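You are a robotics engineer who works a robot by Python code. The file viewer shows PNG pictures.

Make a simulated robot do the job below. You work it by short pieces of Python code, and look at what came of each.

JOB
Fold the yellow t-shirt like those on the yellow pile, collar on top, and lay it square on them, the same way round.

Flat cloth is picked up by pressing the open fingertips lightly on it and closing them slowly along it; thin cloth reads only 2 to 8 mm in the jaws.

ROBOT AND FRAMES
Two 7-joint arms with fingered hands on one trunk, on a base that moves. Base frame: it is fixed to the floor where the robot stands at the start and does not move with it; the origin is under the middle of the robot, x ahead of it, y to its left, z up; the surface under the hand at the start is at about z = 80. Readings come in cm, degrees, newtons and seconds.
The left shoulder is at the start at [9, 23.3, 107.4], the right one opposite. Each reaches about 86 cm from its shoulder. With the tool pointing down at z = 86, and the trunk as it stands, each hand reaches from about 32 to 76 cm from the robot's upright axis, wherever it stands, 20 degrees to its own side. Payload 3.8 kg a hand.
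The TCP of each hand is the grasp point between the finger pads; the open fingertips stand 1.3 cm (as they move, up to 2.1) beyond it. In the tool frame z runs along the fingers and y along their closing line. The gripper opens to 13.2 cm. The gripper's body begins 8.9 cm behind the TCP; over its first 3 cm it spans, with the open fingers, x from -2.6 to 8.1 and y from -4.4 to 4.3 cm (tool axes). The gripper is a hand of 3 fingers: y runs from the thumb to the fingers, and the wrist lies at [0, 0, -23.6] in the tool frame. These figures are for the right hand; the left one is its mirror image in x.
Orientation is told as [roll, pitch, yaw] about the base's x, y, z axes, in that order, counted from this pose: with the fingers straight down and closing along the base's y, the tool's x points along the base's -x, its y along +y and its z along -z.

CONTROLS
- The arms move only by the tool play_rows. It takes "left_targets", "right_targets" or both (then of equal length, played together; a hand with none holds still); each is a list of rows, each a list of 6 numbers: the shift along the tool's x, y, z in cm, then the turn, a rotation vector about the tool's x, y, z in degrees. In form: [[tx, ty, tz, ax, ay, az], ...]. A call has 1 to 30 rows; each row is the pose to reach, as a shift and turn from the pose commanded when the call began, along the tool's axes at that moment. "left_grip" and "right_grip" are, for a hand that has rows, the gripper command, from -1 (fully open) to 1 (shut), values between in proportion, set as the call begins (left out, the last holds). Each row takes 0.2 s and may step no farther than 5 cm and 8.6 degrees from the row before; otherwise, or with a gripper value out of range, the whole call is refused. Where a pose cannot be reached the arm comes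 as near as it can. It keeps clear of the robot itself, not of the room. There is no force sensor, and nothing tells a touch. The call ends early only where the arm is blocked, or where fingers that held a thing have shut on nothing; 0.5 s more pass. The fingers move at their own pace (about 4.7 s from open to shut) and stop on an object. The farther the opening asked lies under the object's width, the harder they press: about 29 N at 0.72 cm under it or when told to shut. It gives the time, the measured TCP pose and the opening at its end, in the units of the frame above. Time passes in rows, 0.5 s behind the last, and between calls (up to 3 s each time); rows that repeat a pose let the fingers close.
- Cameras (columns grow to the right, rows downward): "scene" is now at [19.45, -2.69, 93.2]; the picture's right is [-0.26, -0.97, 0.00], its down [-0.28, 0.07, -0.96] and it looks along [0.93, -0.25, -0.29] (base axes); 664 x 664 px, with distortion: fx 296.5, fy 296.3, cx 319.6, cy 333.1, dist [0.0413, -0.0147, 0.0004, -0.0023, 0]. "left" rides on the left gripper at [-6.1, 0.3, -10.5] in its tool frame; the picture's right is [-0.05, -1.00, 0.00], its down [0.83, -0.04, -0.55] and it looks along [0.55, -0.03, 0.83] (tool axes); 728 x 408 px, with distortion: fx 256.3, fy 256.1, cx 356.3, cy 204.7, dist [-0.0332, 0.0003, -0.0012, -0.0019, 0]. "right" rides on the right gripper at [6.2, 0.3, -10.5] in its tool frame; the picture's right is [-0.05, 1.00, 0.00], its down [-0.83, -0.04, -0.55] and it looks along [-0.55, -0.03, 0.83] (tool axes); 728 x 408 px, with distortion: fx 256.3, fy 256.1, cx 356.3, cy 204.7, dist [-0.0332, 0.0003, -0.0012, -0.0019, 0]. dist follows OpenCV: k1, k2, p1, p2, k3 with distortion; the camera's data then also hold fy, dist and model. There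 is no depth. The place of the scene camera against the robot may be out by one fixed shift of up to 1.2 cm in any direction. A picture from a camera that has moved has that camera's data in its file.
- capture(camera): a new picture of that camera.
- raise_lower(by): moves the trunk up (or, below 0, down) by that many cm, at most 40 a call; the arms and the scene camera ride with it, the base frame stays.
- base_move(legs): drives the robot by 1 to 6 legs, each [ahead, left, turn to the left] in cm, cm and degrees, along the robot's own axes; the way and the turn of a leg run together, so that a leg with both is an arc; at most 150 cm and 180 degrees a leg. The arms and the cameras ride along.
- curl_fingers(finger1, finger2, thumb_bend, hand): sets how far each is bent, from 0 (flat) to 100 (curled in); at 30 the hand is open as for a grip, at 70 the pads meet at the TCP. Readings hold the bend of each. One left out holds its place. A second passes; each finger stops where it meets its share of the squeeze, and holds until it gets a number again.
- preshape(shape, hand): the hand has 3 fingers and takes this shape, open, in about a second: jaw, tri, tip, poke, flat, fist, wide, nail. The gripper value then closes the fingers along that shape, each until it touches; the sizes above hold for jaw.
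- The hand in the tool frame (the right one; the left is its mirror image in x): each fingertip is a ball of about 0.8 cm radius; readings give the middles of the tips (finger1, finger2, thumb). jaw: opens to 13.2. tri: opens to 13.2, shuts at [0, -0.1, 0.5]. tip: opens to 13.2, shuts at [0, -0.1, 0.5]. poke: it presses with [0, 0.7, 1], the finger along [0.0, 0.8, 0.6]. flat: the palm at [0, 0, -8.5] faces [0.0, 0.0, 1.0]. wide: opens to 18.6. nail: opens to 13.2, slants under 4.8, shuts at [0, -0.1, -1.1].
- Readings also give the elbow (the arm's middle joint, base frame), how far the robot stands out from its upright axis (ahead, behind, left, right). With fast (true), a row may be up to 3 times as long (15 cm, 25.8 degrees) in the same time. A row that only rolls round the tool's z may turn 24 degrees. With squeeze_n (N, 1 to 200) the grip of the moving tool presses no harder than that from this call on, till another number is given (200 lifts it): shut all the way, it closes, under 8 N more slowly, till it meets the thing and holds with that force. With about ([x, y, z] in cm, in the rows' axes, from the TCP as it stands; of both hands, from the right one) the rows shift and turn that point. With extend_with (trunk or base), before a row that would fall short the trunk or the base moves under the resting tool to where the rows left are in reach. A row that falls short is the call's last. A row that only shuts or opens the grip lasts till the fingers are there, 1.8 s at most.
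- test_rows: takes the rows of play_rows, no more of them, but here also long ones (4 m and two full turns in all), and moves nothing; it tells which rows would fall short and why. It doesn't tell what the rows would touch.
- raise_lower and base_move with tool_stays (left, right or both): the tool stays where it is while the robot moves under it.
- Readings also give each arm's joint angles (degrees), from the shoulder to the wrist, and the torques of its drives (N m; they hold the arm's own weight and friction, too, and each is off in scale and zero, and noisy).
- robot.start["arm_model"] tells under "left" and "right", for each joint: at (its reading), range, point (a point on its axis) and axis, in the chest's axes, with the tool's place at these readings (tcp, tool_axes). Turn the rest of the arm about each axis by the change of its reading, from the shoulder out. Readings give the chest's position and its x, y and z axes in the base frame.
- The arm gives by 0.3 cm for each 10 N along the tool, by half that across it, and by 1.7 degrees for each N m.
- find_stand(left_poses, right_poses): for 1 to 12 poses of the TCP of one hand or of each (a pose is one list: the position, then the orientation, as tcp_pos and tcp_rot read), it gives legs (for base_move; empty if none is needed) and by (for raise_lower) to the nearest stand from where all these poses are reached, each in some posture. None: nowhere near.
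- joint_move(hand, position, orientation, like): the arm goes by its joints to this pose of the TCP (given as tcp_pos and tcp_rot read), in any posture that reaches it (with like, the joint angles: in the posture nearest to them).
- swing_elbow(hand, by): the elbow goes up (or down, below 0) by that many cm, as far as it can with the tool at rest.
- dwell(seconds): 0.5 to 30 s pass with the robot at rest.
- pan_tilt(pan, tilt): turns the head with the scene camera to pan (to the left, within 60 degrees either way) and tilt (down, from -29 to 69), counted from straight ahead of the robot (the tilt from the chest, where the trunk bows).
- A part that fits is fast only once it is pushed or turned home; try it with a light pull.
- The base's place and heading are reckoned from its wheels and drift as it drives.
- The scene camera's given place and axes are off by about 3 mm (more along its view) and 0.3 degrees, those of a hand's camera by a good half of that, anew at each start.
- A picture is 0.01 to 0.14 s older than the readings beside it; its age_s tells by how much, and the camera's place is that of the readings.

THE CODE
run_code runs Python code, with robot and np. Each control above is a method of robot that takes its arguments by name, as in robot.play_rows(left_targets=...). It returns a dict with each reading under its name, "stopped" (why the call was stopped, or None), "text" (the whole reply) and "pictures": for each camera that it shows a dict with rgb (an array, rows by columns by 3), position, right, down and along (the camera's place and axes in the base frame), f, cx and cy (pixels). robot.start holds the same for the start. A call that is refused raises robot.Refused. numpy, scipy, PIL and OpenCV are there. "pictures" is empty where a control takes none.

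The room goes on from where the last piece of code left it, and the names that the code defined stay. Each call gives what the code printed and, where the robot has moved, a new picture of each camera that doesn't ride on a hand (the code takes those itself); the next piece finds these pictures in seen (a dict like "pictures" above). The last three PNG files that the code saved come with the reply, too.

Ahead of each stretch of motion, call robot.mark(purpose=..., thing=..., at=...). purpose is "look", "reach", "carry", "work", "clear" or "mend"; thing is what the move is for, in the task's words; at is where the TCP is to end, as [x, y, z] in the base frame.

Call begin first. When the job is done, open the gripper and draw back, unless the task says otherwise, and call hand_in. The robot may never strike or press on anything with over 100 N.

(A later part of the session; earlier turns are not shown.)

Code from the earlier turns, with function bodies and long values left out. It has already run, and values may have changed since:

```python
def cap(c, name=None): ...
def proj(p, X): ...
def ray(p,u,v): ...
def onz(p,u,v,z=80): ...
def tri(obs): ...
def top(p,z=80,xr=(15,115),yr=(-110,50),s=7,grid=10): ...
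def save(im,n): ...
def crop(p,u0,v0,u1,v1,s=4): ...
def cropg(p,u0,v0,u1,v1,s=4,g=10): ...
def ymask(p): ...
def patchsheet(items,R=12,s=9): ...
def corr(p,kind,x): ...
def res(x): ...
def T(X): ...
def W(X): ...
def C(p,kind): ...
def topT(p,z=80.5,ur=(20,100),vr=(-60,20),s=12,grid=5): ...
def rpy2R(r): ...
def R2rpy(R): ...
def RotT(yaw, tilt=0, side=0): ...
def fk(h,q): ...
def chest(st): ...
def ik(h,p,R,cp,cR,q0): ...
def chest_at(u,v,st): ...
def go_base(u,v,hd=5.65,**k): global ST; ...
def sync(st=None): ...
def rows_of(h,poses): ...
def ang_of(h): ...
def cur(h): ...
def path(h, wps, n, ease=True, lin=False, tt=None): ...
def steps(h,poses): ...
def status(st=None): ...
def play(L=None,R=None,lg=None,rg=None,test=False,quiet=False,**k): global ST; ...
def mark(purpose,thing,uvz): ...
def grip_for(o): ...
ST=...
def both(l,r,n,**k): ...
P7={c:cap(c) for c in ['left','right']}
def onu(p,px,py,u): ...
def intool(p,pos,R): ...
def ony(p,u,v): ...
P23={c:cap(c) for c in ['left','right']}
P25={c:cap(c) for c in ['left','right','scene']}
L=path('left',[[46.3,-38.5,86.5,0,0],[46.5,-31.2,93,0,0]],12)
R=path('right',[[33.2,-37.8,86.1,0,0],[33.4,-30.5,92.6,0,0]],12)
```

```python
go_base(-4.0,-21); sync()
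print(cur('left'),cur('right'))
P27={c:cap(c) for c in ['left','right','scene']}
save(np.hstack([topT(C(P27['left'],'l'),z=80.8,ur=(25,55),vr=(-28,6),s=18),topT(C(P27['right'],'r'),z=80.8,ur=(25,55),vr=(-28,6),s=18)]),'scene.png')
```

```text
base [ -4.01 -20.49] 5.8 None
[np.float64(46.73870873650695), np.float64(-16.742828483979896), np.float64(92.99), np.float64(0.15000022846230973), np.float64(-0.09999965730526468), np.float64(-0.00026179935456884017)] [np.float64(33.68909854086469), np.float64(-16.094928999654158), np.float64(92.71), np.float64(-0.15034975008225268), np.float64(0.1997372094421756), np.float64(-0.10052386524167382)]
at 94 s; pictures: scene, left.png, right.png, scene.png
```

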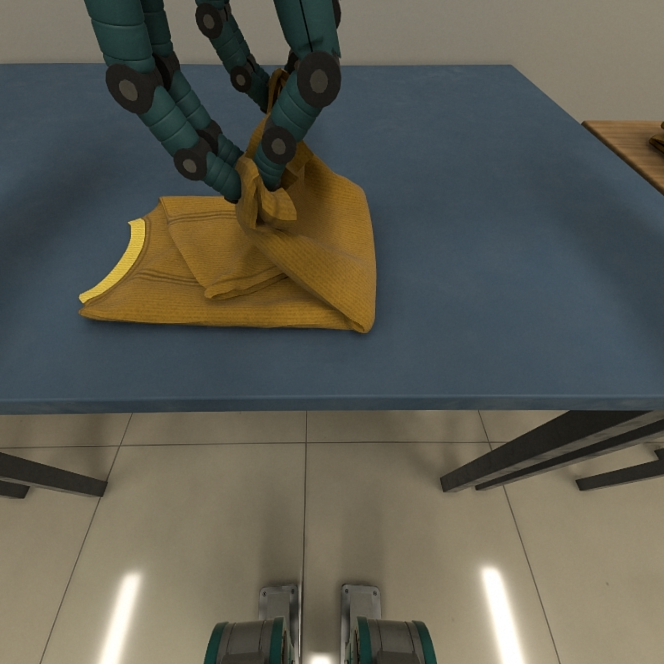

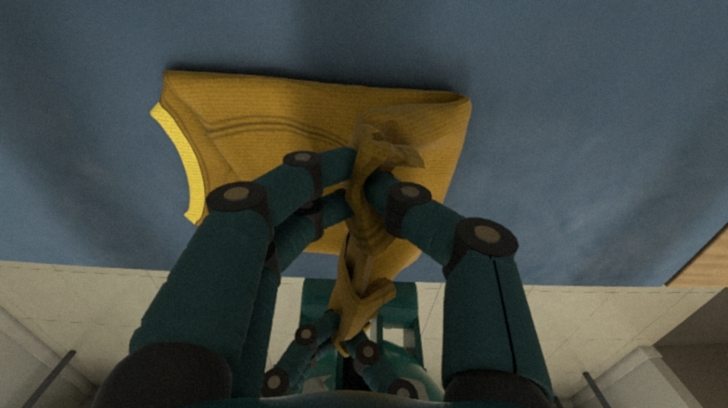

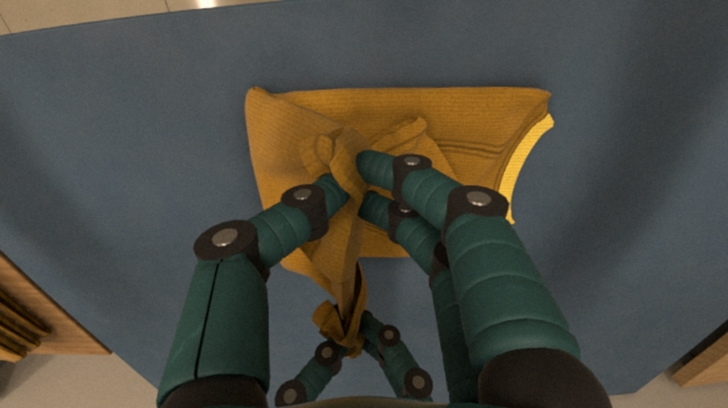

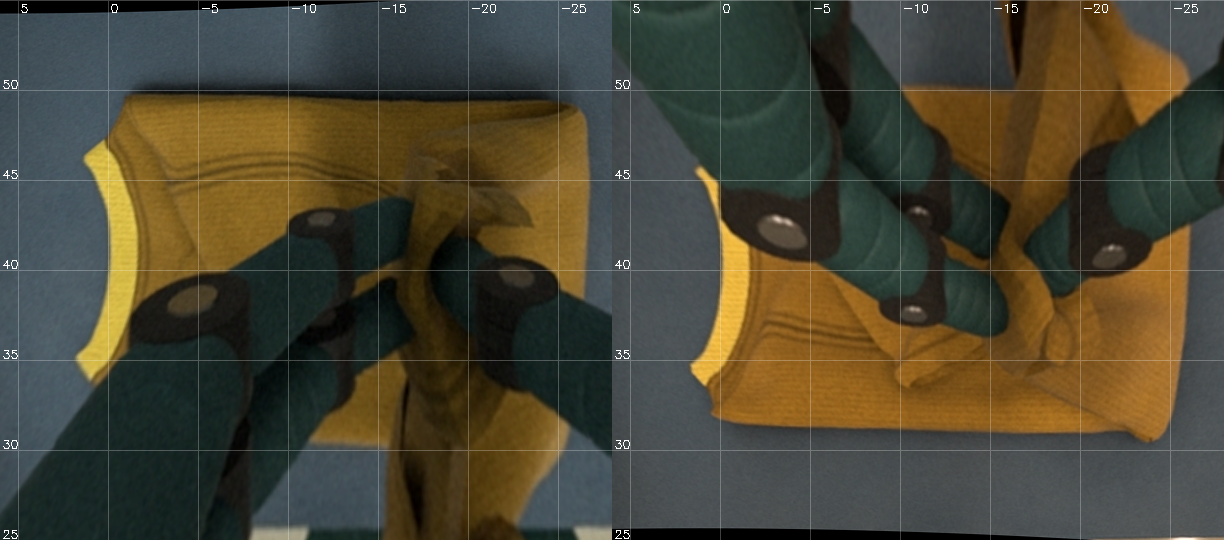

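```python
L=path('left',[[46.9,-11,90,0,0],[47.0,-8.1,84.4,0,0]],12); R=path('right',[[33.95,-10.3,89.6,0,0],[34.1,-7.4,84.0,0,0]],12)
r=play(L,R,test=True)
if 'every row is in reach' in r['text']:
    play(L,R)
    P28={c:cap(c) for c in ['left','right','scene']}
    save(np.hstack([topT(C(P28[c],c[0]),z=81.3,ur=(25,55),vr=(-28,6),s=13) for c in ['left','right','scene']]),'scene.png')
```

```text
[(np.float64(1.3870978789400785), np.float64(0.04966541252760061)), (np.float64(1.396034591097385), np.float64(0.07374882280551215))]
every row is in reach
left fingertips at the last pose, as now bent (base frame): [[48.7, -2.9, 83.8], [46.3, -3.1, 83.9], [47.6, -4.7, 84.0]]
right fingertips at the last pose, as now bent (base frame): [[33.4, -3.6, 83.5], [35.8, -3.4, 83.4], [34.7, -5.3, 83.6]]
left pos [46.95 -8.1  84.41] err [-0.05 -0.    0.01] rot [-0.1, 0.1, 5.8] open 0.1 tips [[-1.2, 0.38, 0.61], [1.2, 0.47, 0.51], [-0.02, -1.33, 0.42]] bend [71.0, 71.0, 67.0]
   q [76.8, 40.4, -70.7, 81.8, -100.9, 83.2, -33.5] tau [18.55, 5.56, 7.36, 0.62, -0.13, -0.01, 0.09]
right pos [34.11 -7.31 84.03] err [0.01 0.09 0.03] rot [-0.1, -0.2, 5.6] open 0.1 tips [[1.2, 0.5, 0.57], [-1.15, 0.49, 0.57], [0.01, -1.32, 0.44]] bend [71.0, 71.0, 67.0]
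   q [84.4, 6.9, -75.1, 77.0, 74.0, -86.5, -3.8] tau [15.53, 0.95, 5.96, 1.93, 0.08, 0.07, 0.03]
t 97.9 stopped None chest [-3.28, -20.93, 118.11]
at 98 s; pictures: scene, left.png, right.png, scene.png
```

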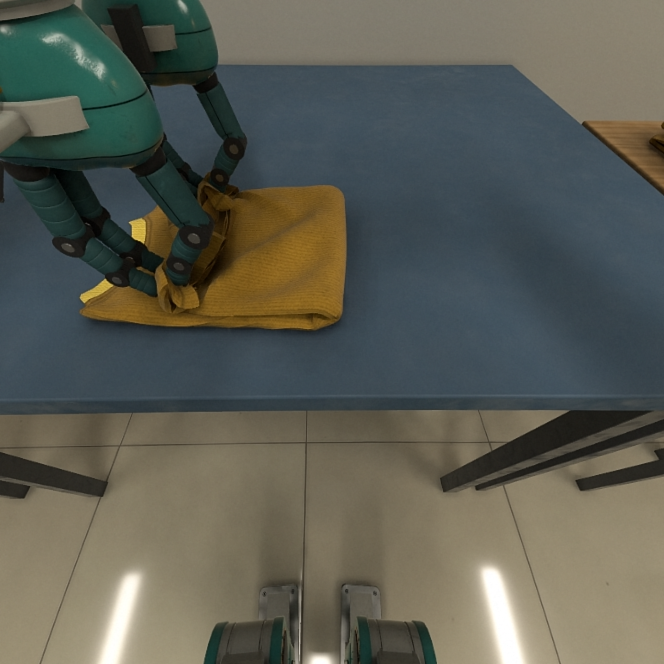

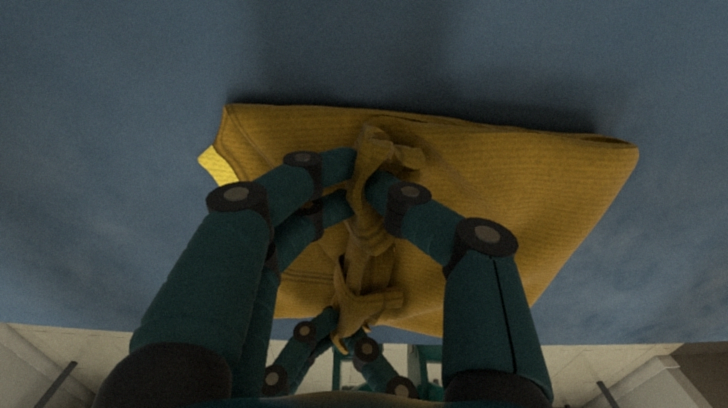

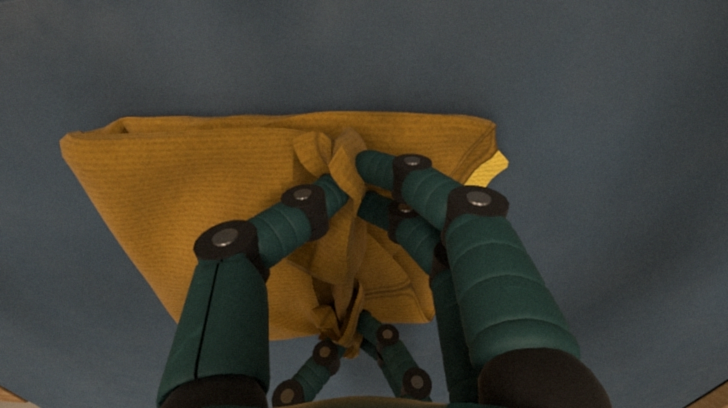

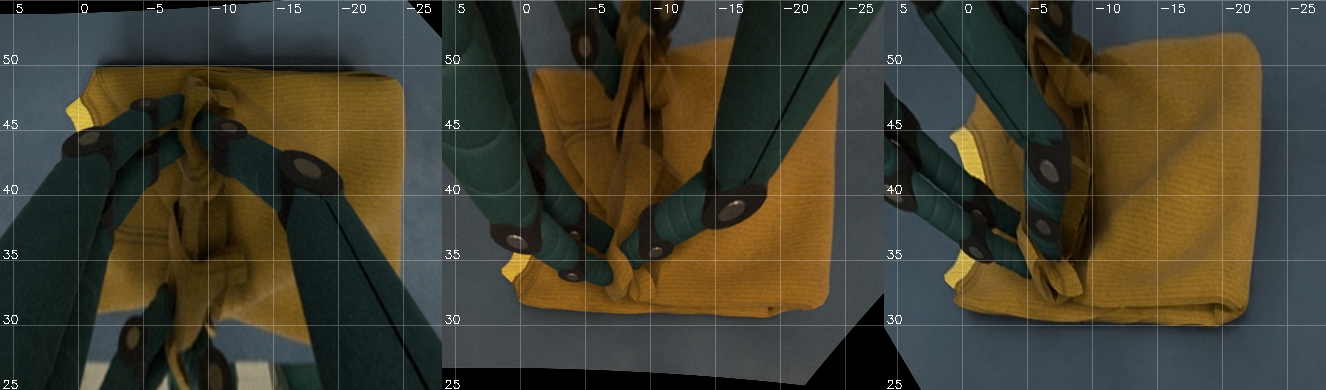

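```python
mark("clear","yellow t-shirt",[47,2.5,90])
tt=[6,12,16,21]
L=path('left',[[47,-6.3,84.4,0,0,6],[47,-1,84.4,0,0,14],[47,2.2,84.6,0,0,15],[47,2.5,90,0,0,12]],21,tt=tt,ease=False)
R=path('right',[[34.1,-5.6,84.0,0,0,6],[34.1,-0.3,84.0,0,0,14],[34.1,2.9,84.2,0,0,15],[34.1,3.2,89.6,0,0,12]],21,tt=tt,ease=False)
r=play(L,R,test=True)
if 'every row is in reach' in r['text']:
    play(L,R,lg=grip_for(4.2),rg=grip_for(4.2))
    P29={c:cap(c) for c in ['left','right','scene']}
    save(np.hstack([topT(C(P29[c],c[0]),z=81.8,ur=(25,55),vr=(-28,6),s=13) for c in ['left','right','scene']]),'scene.png')
```

```text
[(np.float64(1.6042802567331178), np.float64(1.6441532616029235)), (np.float64(1.6042802567331318), np.float64(1.6441532616029235))]
every row is in reach
left fingertips at the last pose, as now bent (base frame): [[47.6, 7.8, 89.5], [45.2, 7.5, 89.6], [46.6, 6.0, 89.4]]
right fingertips at the last pose, as now bent (base frame): [[32.3, 7.1, 89.2], [34.7, 7.2, 89.1], [33.7, 5.4, 88.9]]
left pos [46.89  2.54 90.04] err [-0.11  0.04  0.04] rot [12.2, -0.2, 5.8] open 4.32 tips [[-1.21, 2.9, 0.53], [1.2, 2.93, 0.53], [0.04, -3.03, 0.37]] bend [57.0, 57.0, 57.0]
   q [81.7, 51.6, -73.2, 88.3, -100.8, 93.0, -36.1] tau [18.05, 6.87, 7.75, 0.36, -0.21, 0.28, 0.05]
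right pos [34.07  3.27 89.57] err [-0.03  0.07 -0.03] rot [12.0, 0.1, 5.7] open 4.42 tips [[1.2, 2.98, 0.5], [-1.24, 2.87, 0.46], [0.02, -3.12, 0.44]] bend [57.0, 57.0, 57.0]
   q [89.8, -2.8, -67.4, 64.8, 75.4, -80.4, -7.1] tau [15.79, 1.05, 6.14, 2.11, 0.14, 0.14, 0.08]
t 102.6 stopped None chest [-3.24, -20.92, 118.07]
at 103 s; pictures: scene, left.png, right.png, scene.png
```

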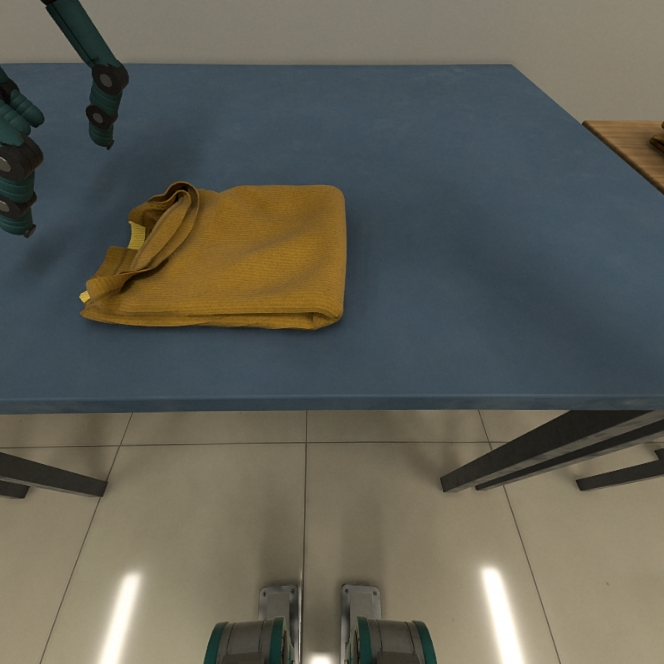

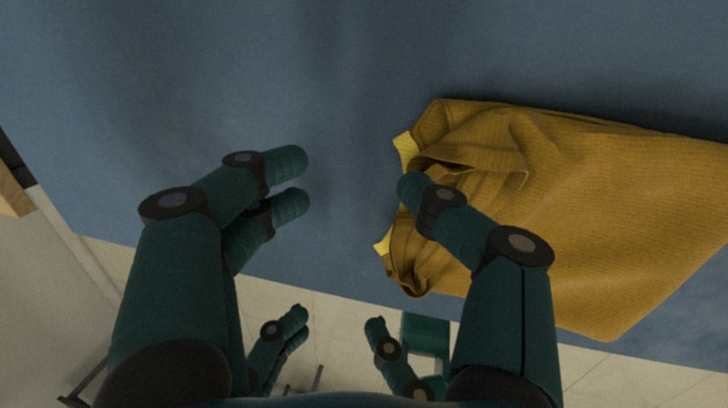

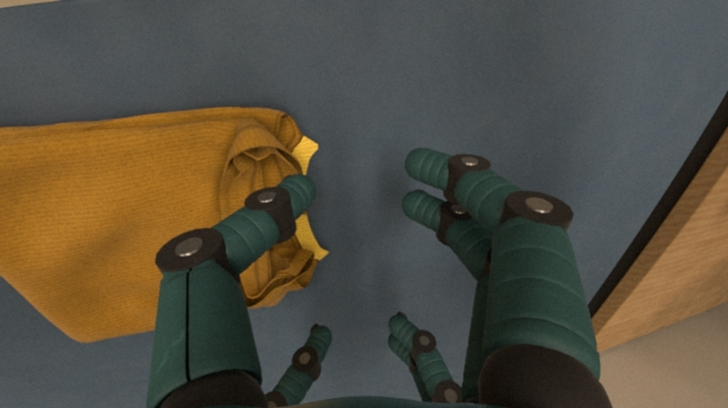

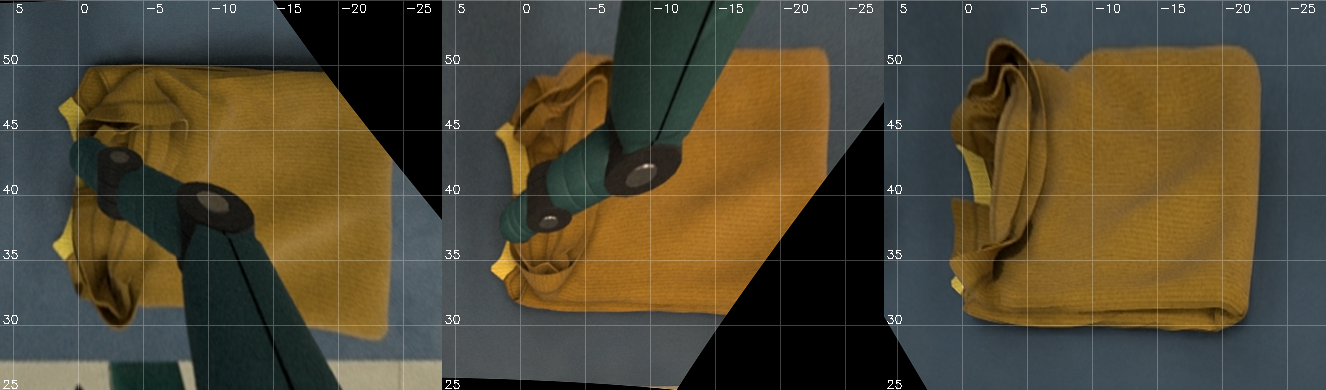

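```python
save(crop(P29['scene'],70,170,250,335,6),'a.png')
save(crop(P29['left'],365,85,565,310,5),'b.png')
save(crop(P29['right'],180,95,350,320,5),'c.png')
```

```text
at 103 s; pictures: a.png, b.png, c.png
```

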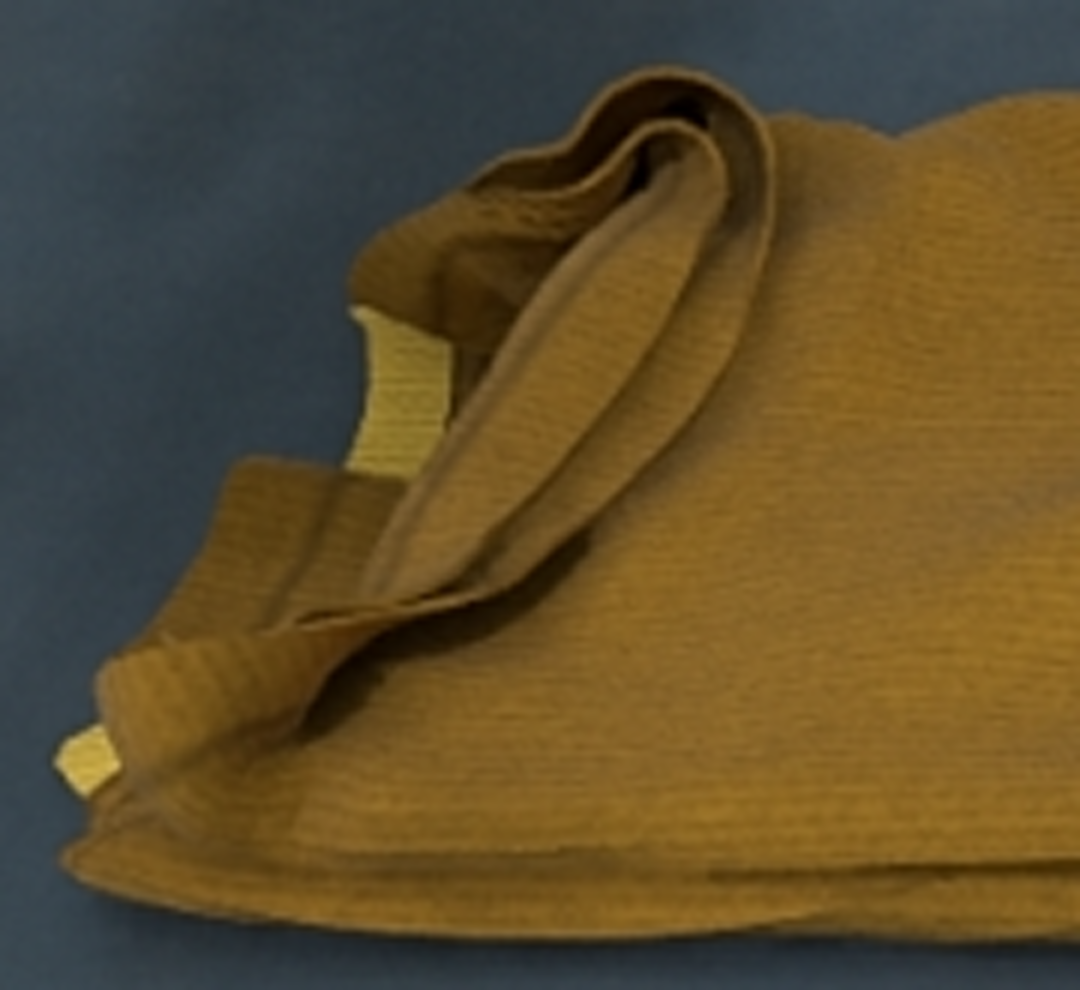

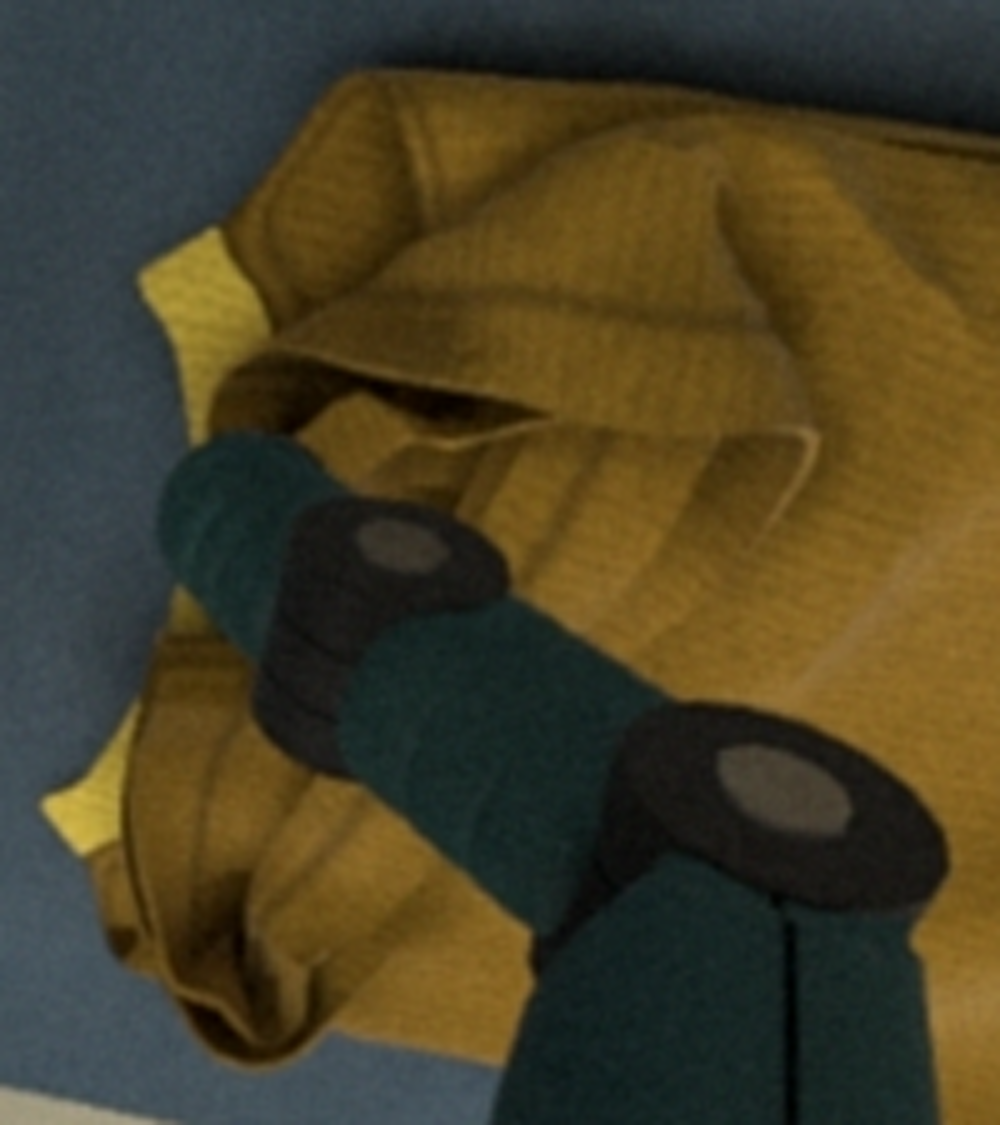

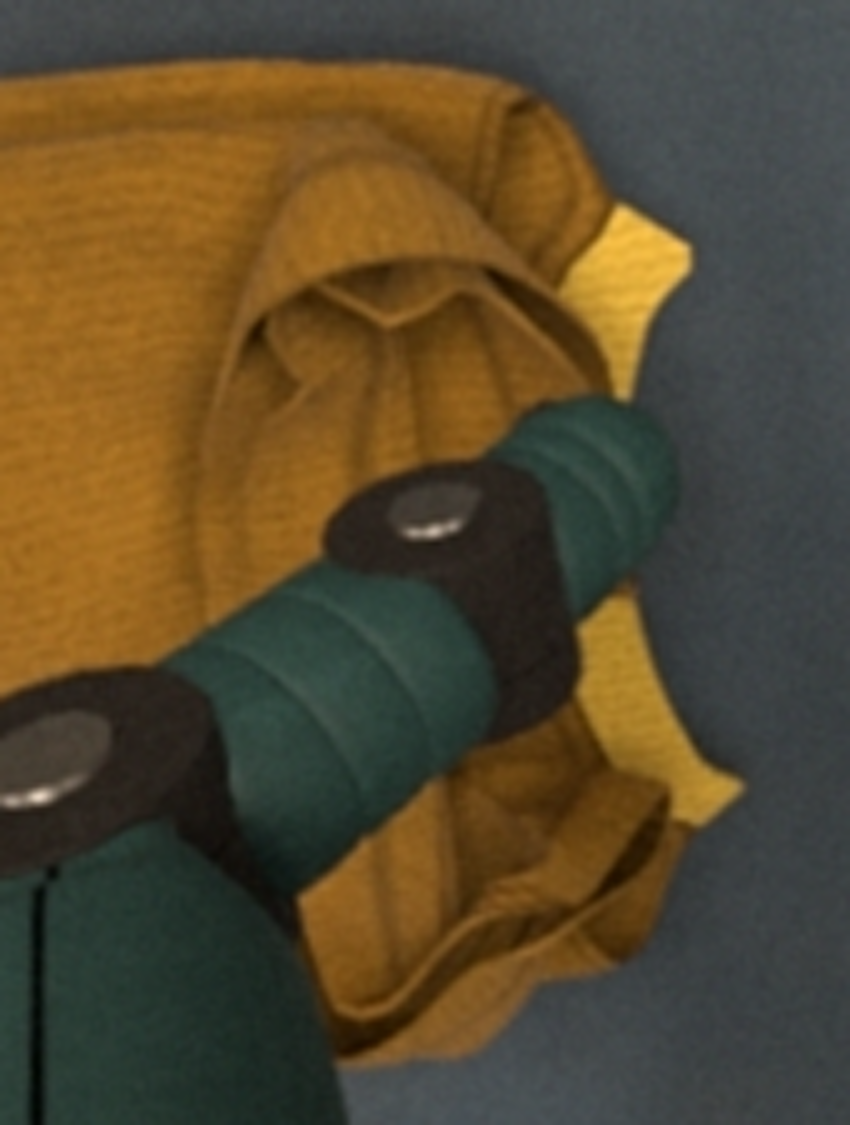

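```python
s_=C(P29['scene'],'s'); l_=C(P29['left'],'l'); r_=C(P29['right'],'r')
for n,o in [('flap corner',[(s_,109.5,246),(l_,397.5,211),(r_,306,213)]),('far kink',[(s_,198,193),(l_,528.5,171.5),(r_,247,306)]),
  ('near collar tip',[(s_,79,297),(l_,373,245.5),(r_,318,146)]),('far collar tip',[(s_,128,221),(l_,392.5,140.5),(r_,329,252)]),
  ('near wall',[(s_,119,274),(l_,402,284),(r_,258,146.5)]),('far flap corner',[(s_,145,227),(r_,304,249.5)])]:
    X,e=tri(o); print(n,T(X),np.round(e,1))
ims=[np.hstack([topT(c,z=z,ur=(29,53),vr=(-14,4),s=17) for c in (s_,l_,r_)]) for z in (82.5,83.3,84.1)]
save(np.vstack(ims),'a.png')
```

```text
flap corner [40.12  0.58 81.57] [5.6 4.9 0.7]
far kink [46.94 -6.64 83.92] [ 6.8 11.5 10. ]
near collar tip [34.67  2.29 80.25] [3.7 2.1 3.5]
far collar tip [46.1   1.87 80.33] [1.8 3.7 1.7]
near wall [33.83 -1.9  83.21] [14.3  6.9  7.7]
far flap corner [45.   -0.3  80.43] [1.5 1.8]
at 103 s; pictures: a.png
```

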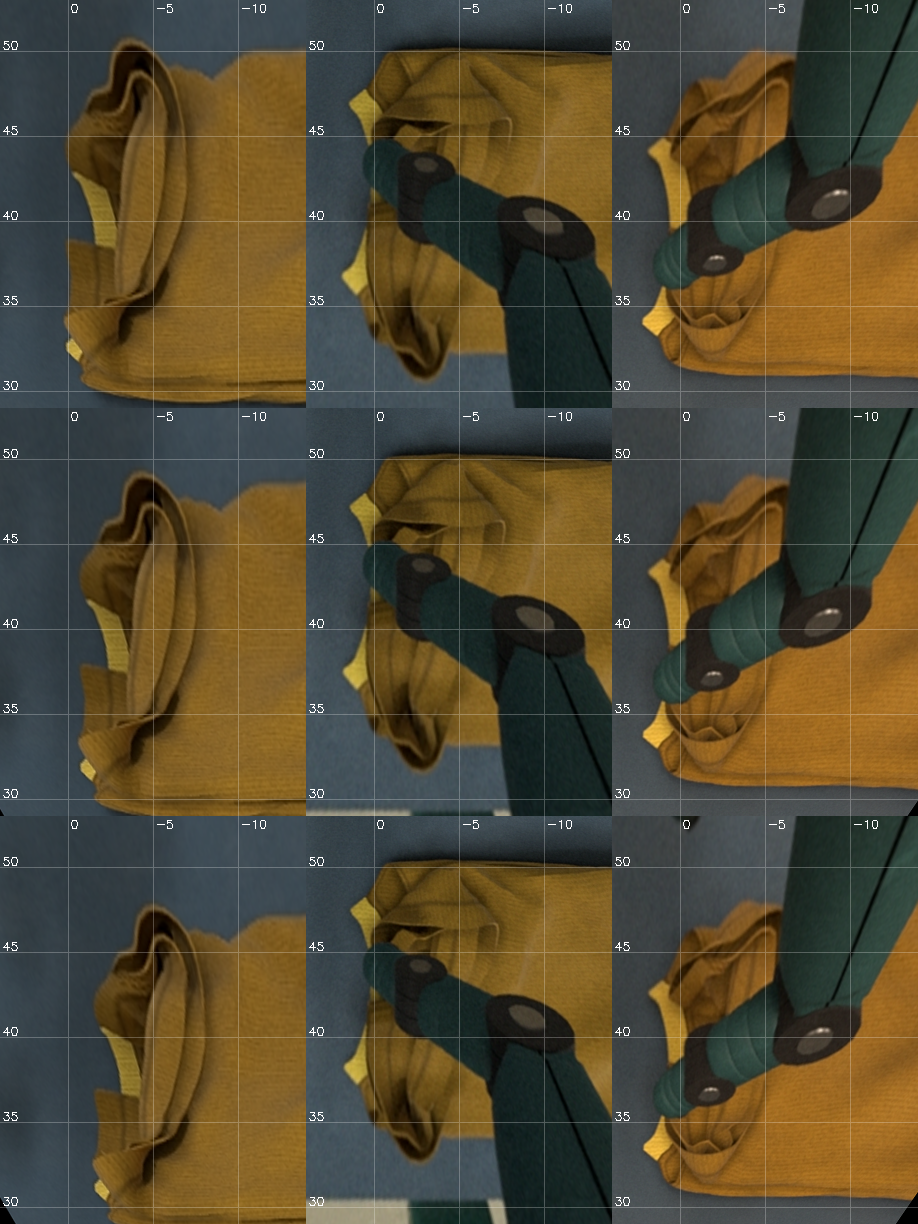

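```python
def tipwp(tip,yaw,tilt,side,off):
    R=RotT(yaw,tilt,side); p=W(tip)-R@np.array(off); return list(T(p))+[yaw,tilt,side]
TH_OFF=[0,-4.9,0.42]
mark("mend","yellow t-shirt (smooth the turned-back hem)",[44.3,6,84.5])
L=path('left',[tipwp([45,-7,88,],0,-10,15,TH_OFF),tipwp([44.3,-9.4,85.5],0,-13,15,TH_OFF),tipwp([44.3,-9.2,83.1],0,-13,15,TH_OFF)],12)
R=path('right',[tipwp([35.8,-5.8,87.6],0,10,15,TH_OFF),tipwp([37,-8.0,85.1],0,13,15,TH_OFF),tipwp([37,-7.8,82.65],0,13,15,TH_OFF)],12)
L2=L+[(W(w[:3]),RotT(*w[3:])) for w in [tipwp([44.3,2,83.1],0,-13,15,TH_OFF)]]
R2=R+[(W(w[:3]),RotT(*w[3:])) for w in [tipwp([37,2.5,83.1],0,13,15,TH_OFF)]]
r=play(L2,R2,test=True)
if 'every row is in reach' in r['text']:
    play(L,R,lg=grip_for(8),rg=grip_for(8))
    P30={c:cap(c) for c in ['left','right','scene']}
    save(crop(P30['scene'],70,170,290,335,5),'scene.png')
```

```text
[(np.float64(11.200000000000001), np.float64(2.5151394778183995)), (np.float64(10.309825410742897), np.float64(2.5244754457147422))]
every row is in reach
left fingertips at the last pose, as now bent (base frame): [[44.2, 14.1, 84.8], [41.9, 13.8, 85.3], [43.6, 8.2, 83.6]]
right fingertips at the last pose, as now bent (base frame): [[34.6, 13.7, 84.8], [37.0, 13.7, 85.3], [36.3, 7.9, 83.6]]
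left pos [44.32 -4.55 84.76] err [-0.08  0.03 -0.  ] rot [15.3, 12.4, 8.9] open 7.82 tips [[-1.24, 4.81, 0.52], [1.22, 4.72, 0.63], [0.03, -4.93, 0.36]] bend [46.0, 46.0, 47.0]
   q [81.5, 34.4, -76.7, 70.9, -95.6, 98.5, -35.5] tau [18.61, 5.31, 6.82, 0.87, -0.14, 0.31, 0.07]
right pos [36.85 -3.12 84.29] err [-0.05  0.05 -0.02] rot [15.5, -12.4, 2.3] open 7.79 tips [[1.21, 4.84, 0.52], [-1.14, 4.79, 0.55], [0.01, -4.91, 0.46]] bend [46.0, 46.0, 47.0]
   q [81.5, 10.1, -76.3, 85.5, 58.4, -72.3, 5.0] tau [15.14, 0.21, 7.01, 2.25, -0.29, 0.32, 0.08]
t 105.2 stopped None chest [-3.3, -20.92, 118.12]
at 105 s; pictures: scene, left.png, right.png, scene.png
```

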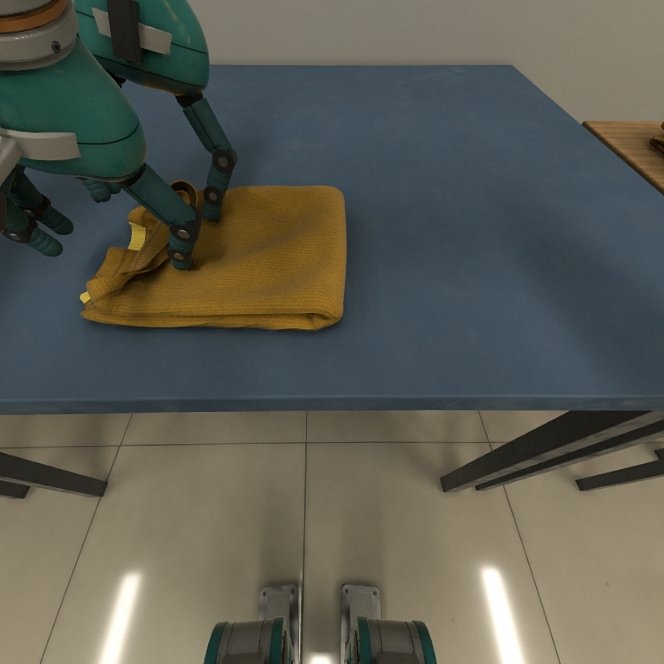

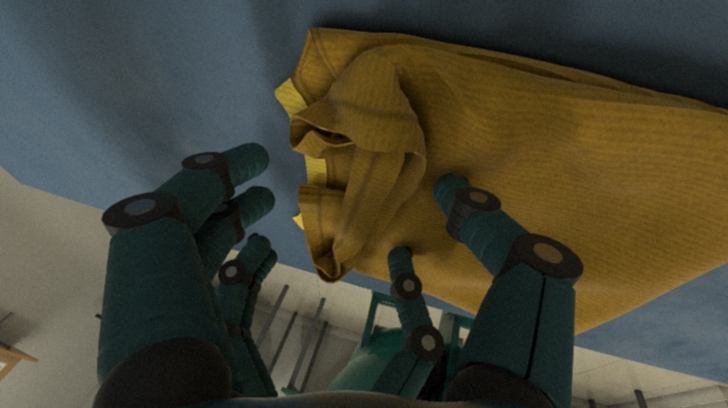

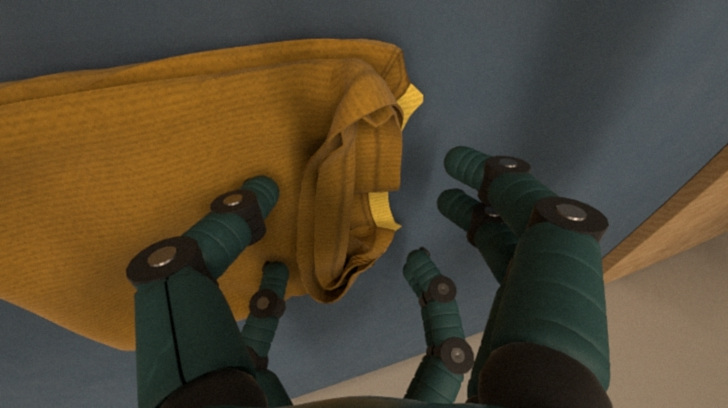

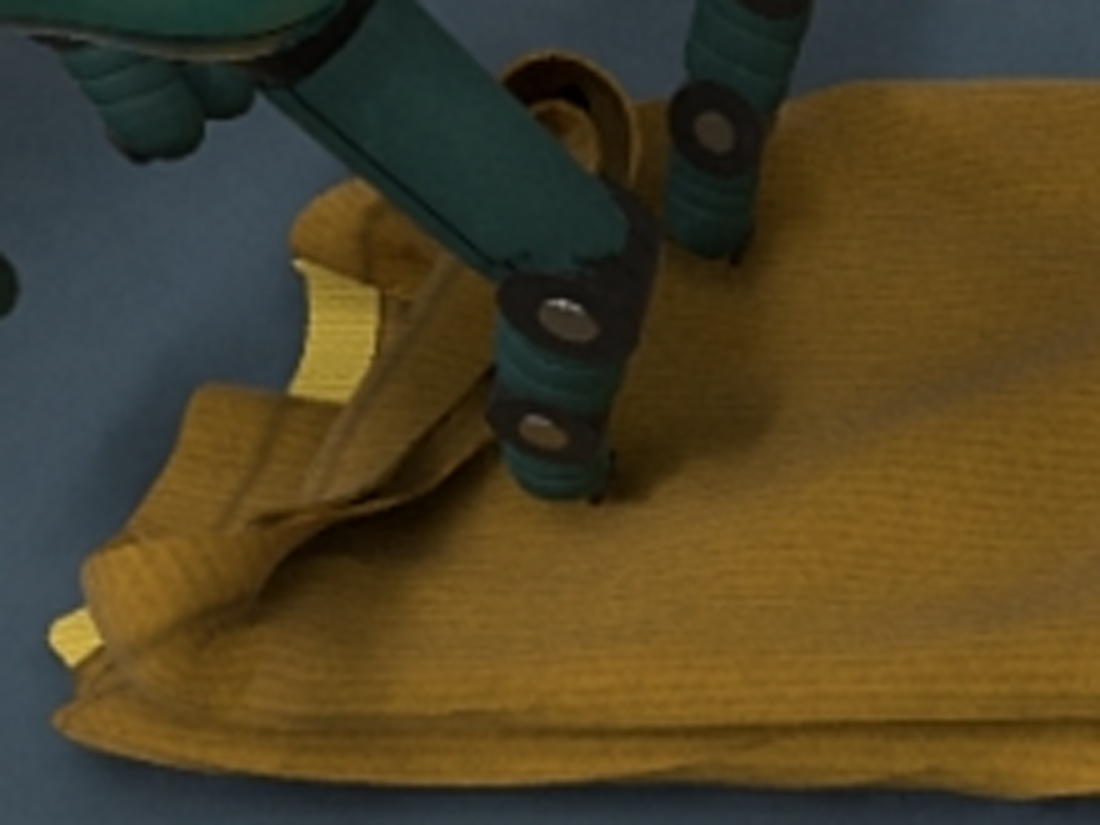

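```python
L=path('left',[tipwp([44.3,-6,83.1],0,-13,15,TH_OFF),tipwp([44.3,-2.6,83.4],0,-13,15,TH_OFF)],10)
R=path('right',[tipwp([37,-4.8,82.6],0,13,15,TH_OFF),tipwp([36.8,-1.5,82.9],0,13,15,TH_OFF)],10)
play(L,R)
P31={c:cap(c) for c in ['left','right','scene']}
save(crop(P31['scene'],50,170,360,335,4),'scene.png')
```

```text
left pos [44.36  2.06 85.06] err [-0.04  0.04 -0.  ] rot [15.2, 12.4, 8.9] open 7.82 tips [[-1.24, 4.81, 0.52], [1.22, 4.72, 0.63], [0.03, -4.93, 0.36]] bend [46.0, 46.0, 47.0]
   q [79.4, 43.4, -76.6, 75.6, -95.8, 97.5, -39.9] tau [18.74, 6.86, 6.78, 1.04, -0.07, 0.4, 0.09]
right pos [36.65  3.19 84.53] err [-0.05  0.06 -0.03] rot [15.5, -12.5, 2.3] open 7.79 tips [[1.21, 4.84, 0.52], [-1.14, 4.79, 0.55], [0.01, -4.91, 0.46]] bend [46.0, 46.0, 47.0]
   q [84.6, -1.4, -75.0, 70.6, 59.2, -71.2, 2.1] tau [14.43, 0.37, 5.7, 2.66, -0.28, 0.3, 0.1]
t 107.7 stopped None chest [-3.29, -20.93, 118.12]
at 108 s; pictures: scene, left.png, right.png, scene.png
```

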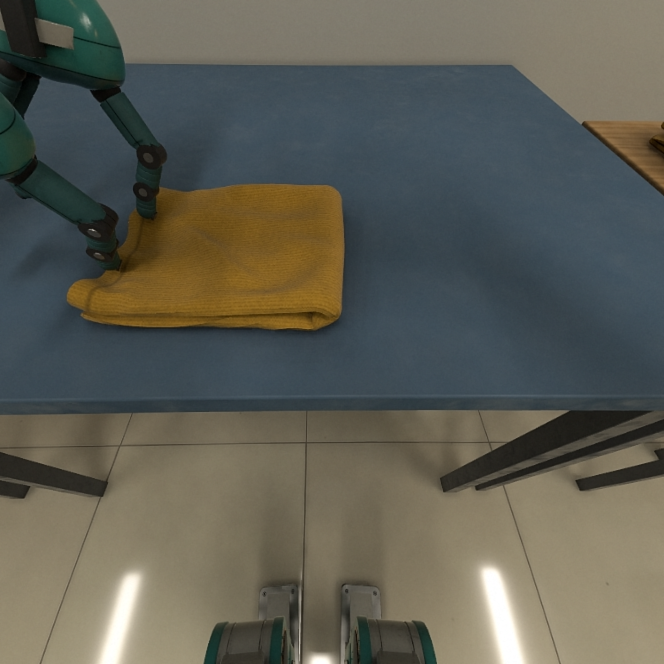

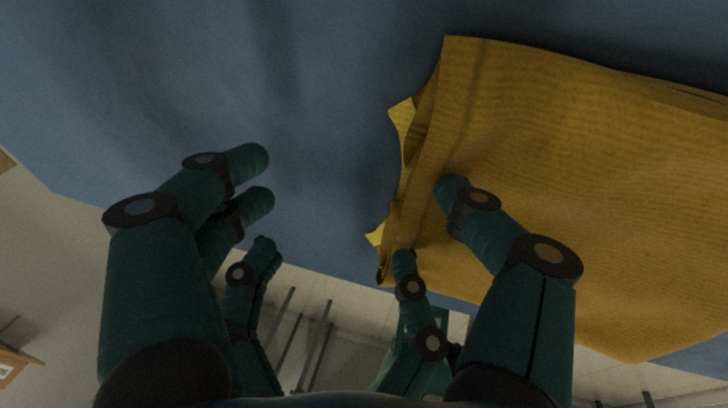

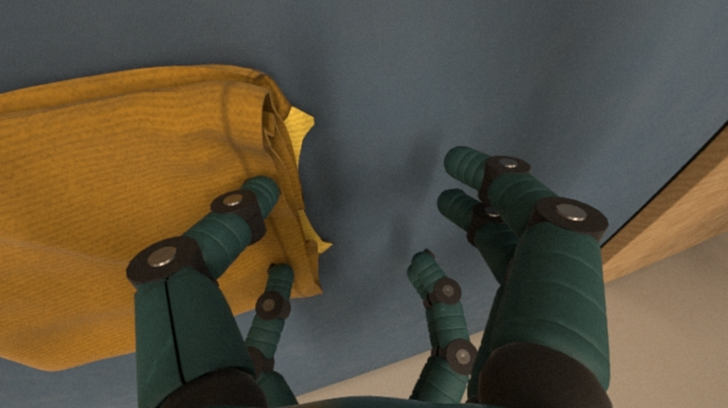

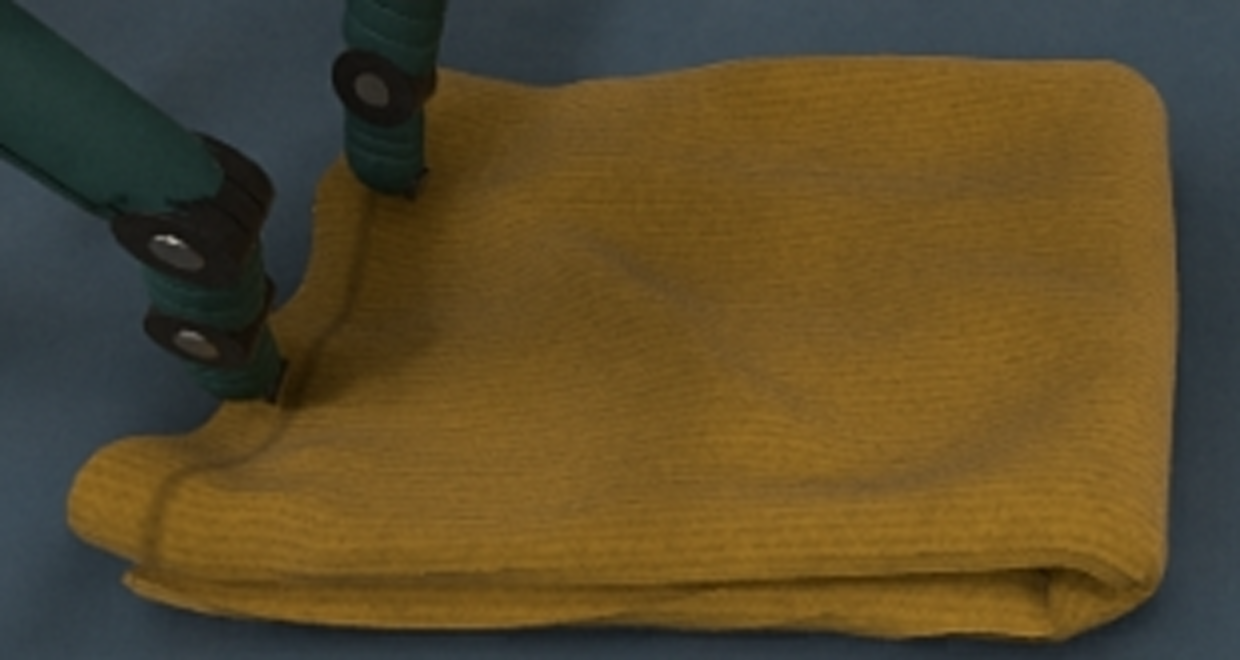

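```python
s_=C(P31['scene'],'s'); l_=C(P31['left'],'l'); r_=C(P31['right'],'r')
def onuT(p,px,py,u):
    d=T(ray(p,px,py)); o=T(p['position']); return o+d*(u-o[0])/d[0]
print('near edge bottom',T(onz(s_,314,330,80.3)),T(onz(s_,130,327,80.3)))
for px in [(341,310),(338,314),(316,311),(316,330),(330,324)]: print(px,onuT(s_,*px,30.6))
print('far top', [T(onz(s_,*q,83)) for q in [(342,200),(333,186),(240,184)]])
# thumb joints in the tool frame from the right hand camera (plane x = 1 for the joint discs)
def onx(p,u,v,x):
    d=ray(p,u,v); return p['position']+d*(x-p['position'][0])/d[0]
a=intool(P23['right'],W([32.95,-41.5,85.38]),rpy2R([-0.2,0,5.5]))
print('4.4:',onx(a,297,191,0),onx(a,264,199,1.0),onx(a,189,247,1.2))
a=intool(P7['right'],W([72.16,-42.61,81.58]),rpy2R([0.5,0.2,-84.3]))
print('0:',onx(a,309,193,1.0),onx(a,236,235,1.2))
a=intool(P31['right'],np.array(ST['right_tcp_pos']),rpy2R(ST['right_tcp_rot']))
print('7.8:',onx(a,233,200,1.0),onx(a,161,257,1.2))
save(topT(s_,z=82.5,ur=(25,55),vr=(-28,6),s=25),'a.png')
```

```text
near edge bottom [ 30.58 -19.52  80.3 ] [30.92 -3.42 80.3 ]
(341, 310) [ 30.6  -21.75  83.08]
(338, 314) [ 30.6  -21.53  82.56]
(316, 311) [ 30.6  -19.72  82.95]
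(316, 330) [ 30.6  -19.7   80.28]
(330, 324) [ 30.6  -20.92  81.17]
far top [array([ 46.33, -22.55,  83.  ]), array([ 49.15, -21.63,  83.  ]), array([ 49.44, -10.86,  83.  ])]
4.4: [ 0.   -2.77  0.25] [ 1.   -3.45 -1.99] [ 1.2  -4.79 -4.85]
0: [ 1.   -1.85 -1.52] [ 1.2  -3.71 -4.24]
7.8: [ 1.   -4.79 -1.87] [ 1.2  -5.52 -5.16]
at 108 s; pictures: a.png
```

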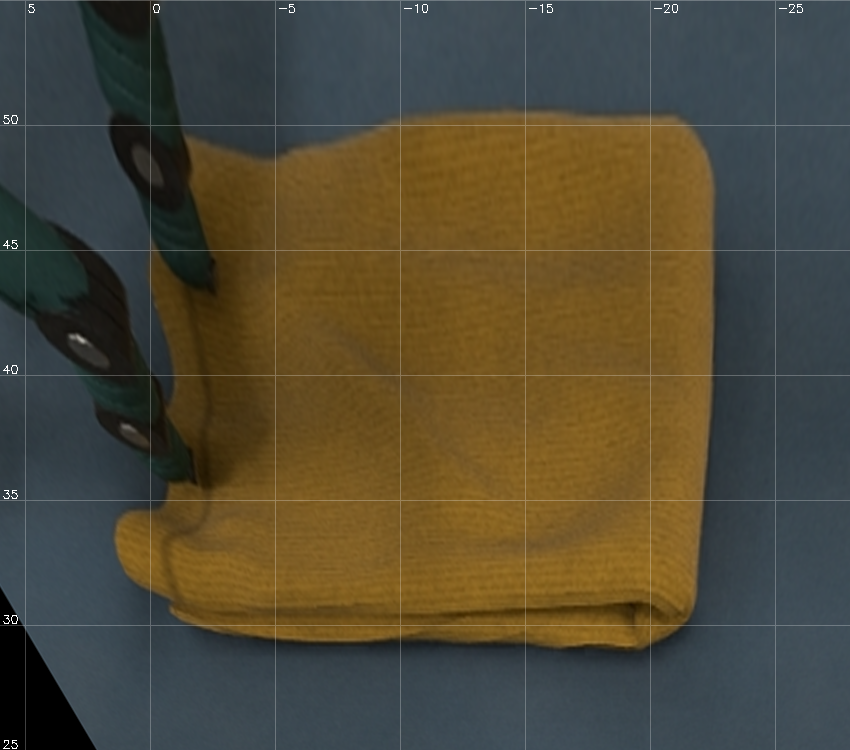

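```python
mark("reach","folded yellow t-shirt (fold end)",[46.3,-20,82])
L=path('left',[[44.8,2,87.5,0,-10,17],[45.8,-3,90.5,0,-4,24]],7); R=path('right',[[36.2,3,87,0,10,17],[34.6,-2.2,90,0,4,24]],7)
play(L,R,lg=grip_for(5),rg=grip_for(5),quiet=True)
go_base(-3,-33); sync()
T5=[0,-3.4,0.42]
L=path('left',[tipwp([46.3,-24.6,86.5],0,0,35,T5),tipwp([46.3,-24.6,83.2],0,0,35,T5)],9)
R=path('right',[tipwp([33.8,-23.7,86.1],0,0,35,T5),tipwp([33.8,-23.7,82.8],0,0,35,T5)],9)
L2=L+[(W(w[:3]),RotT(*w[3:])) for w in [tipwp([46.3,-24.6,81],0,0,35,T5)]]
R2=R+[(W(w[:3]),RotT(*w[3:])) for w in [tipwp([33.8,-23.7,80.6],0,0,35,T5)]]
r=play(L2,R2,test=True)
if 'every row is in reach' in r['text']:
    play(L,R)
    P32={c:cap(c) for c in ['left','right','scene']}
    save(np.hstack([topT(C(P32[c],c[0]),z=82.3,ur=(25,55),vr=(-30,4),s=13) for c in ['left','right','scene']]),'scene.png')
```

```text
base [ -2.94 -33.2 ] 5.8 None
[(np.float64(2.200000000000003), np.float64(3.2962929257175526)), (np.float64(2.1999999999999886), np.float64(3.183304485026952))]
every row is in reach
left fingertips at the last pose, as now bent (base frame): [[49.1, -14.2, 84.8], [46.7, -14.4, 84.8], [48.5, -19.8, 81.0]]
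right fingertips at the last pose, as now bent (base frame): [[34.2, -14.8, 84.4], [36.6, -14.5, 84.4], [36.0, -20.2, 80.6]]
left pos [ 46.32 -21.93  85.49] err [ 0.02  0.13 -0.  ] rot [34.6, 0.1, 5.9] open 4.9 tips [[-1.15, 3.27, 0.5], [1.13, 3.29, 0.53], [-0.04, -3.42, 0.36]] bend [55.0, 55.0, 56.0]
   q [93.3, 19.1, -95.6, 66.2, -98.3, 99.3, -23.2] tau [18.54, 5.8, 5.86, -0.34, -0.36, 0.5, 0.07]
right pos [ 33.79 -21.13  85.05] err [-0.01  0.03 -0.04] rot [34.8, 0.0, 5.5] open 5.03 tips [[1.17, 3.33, 0.5], [-1.22, 3.34, 0.47], [0.02, -3.36, 0.39]] bend [55.0, 55.0, 55.0]
   q [64.9, 27.8, -66.4, 103.1, 67.3, -59.7, -8.1] tau [14.66, 0.45, 6.56, 3.41, 0.05, 0.56, 0.11]
t 114.4 stopped None chest [-1.04, -33.32, 118.11]
at 114 s; pictures: scene, left.png, right.png, scene.png
```

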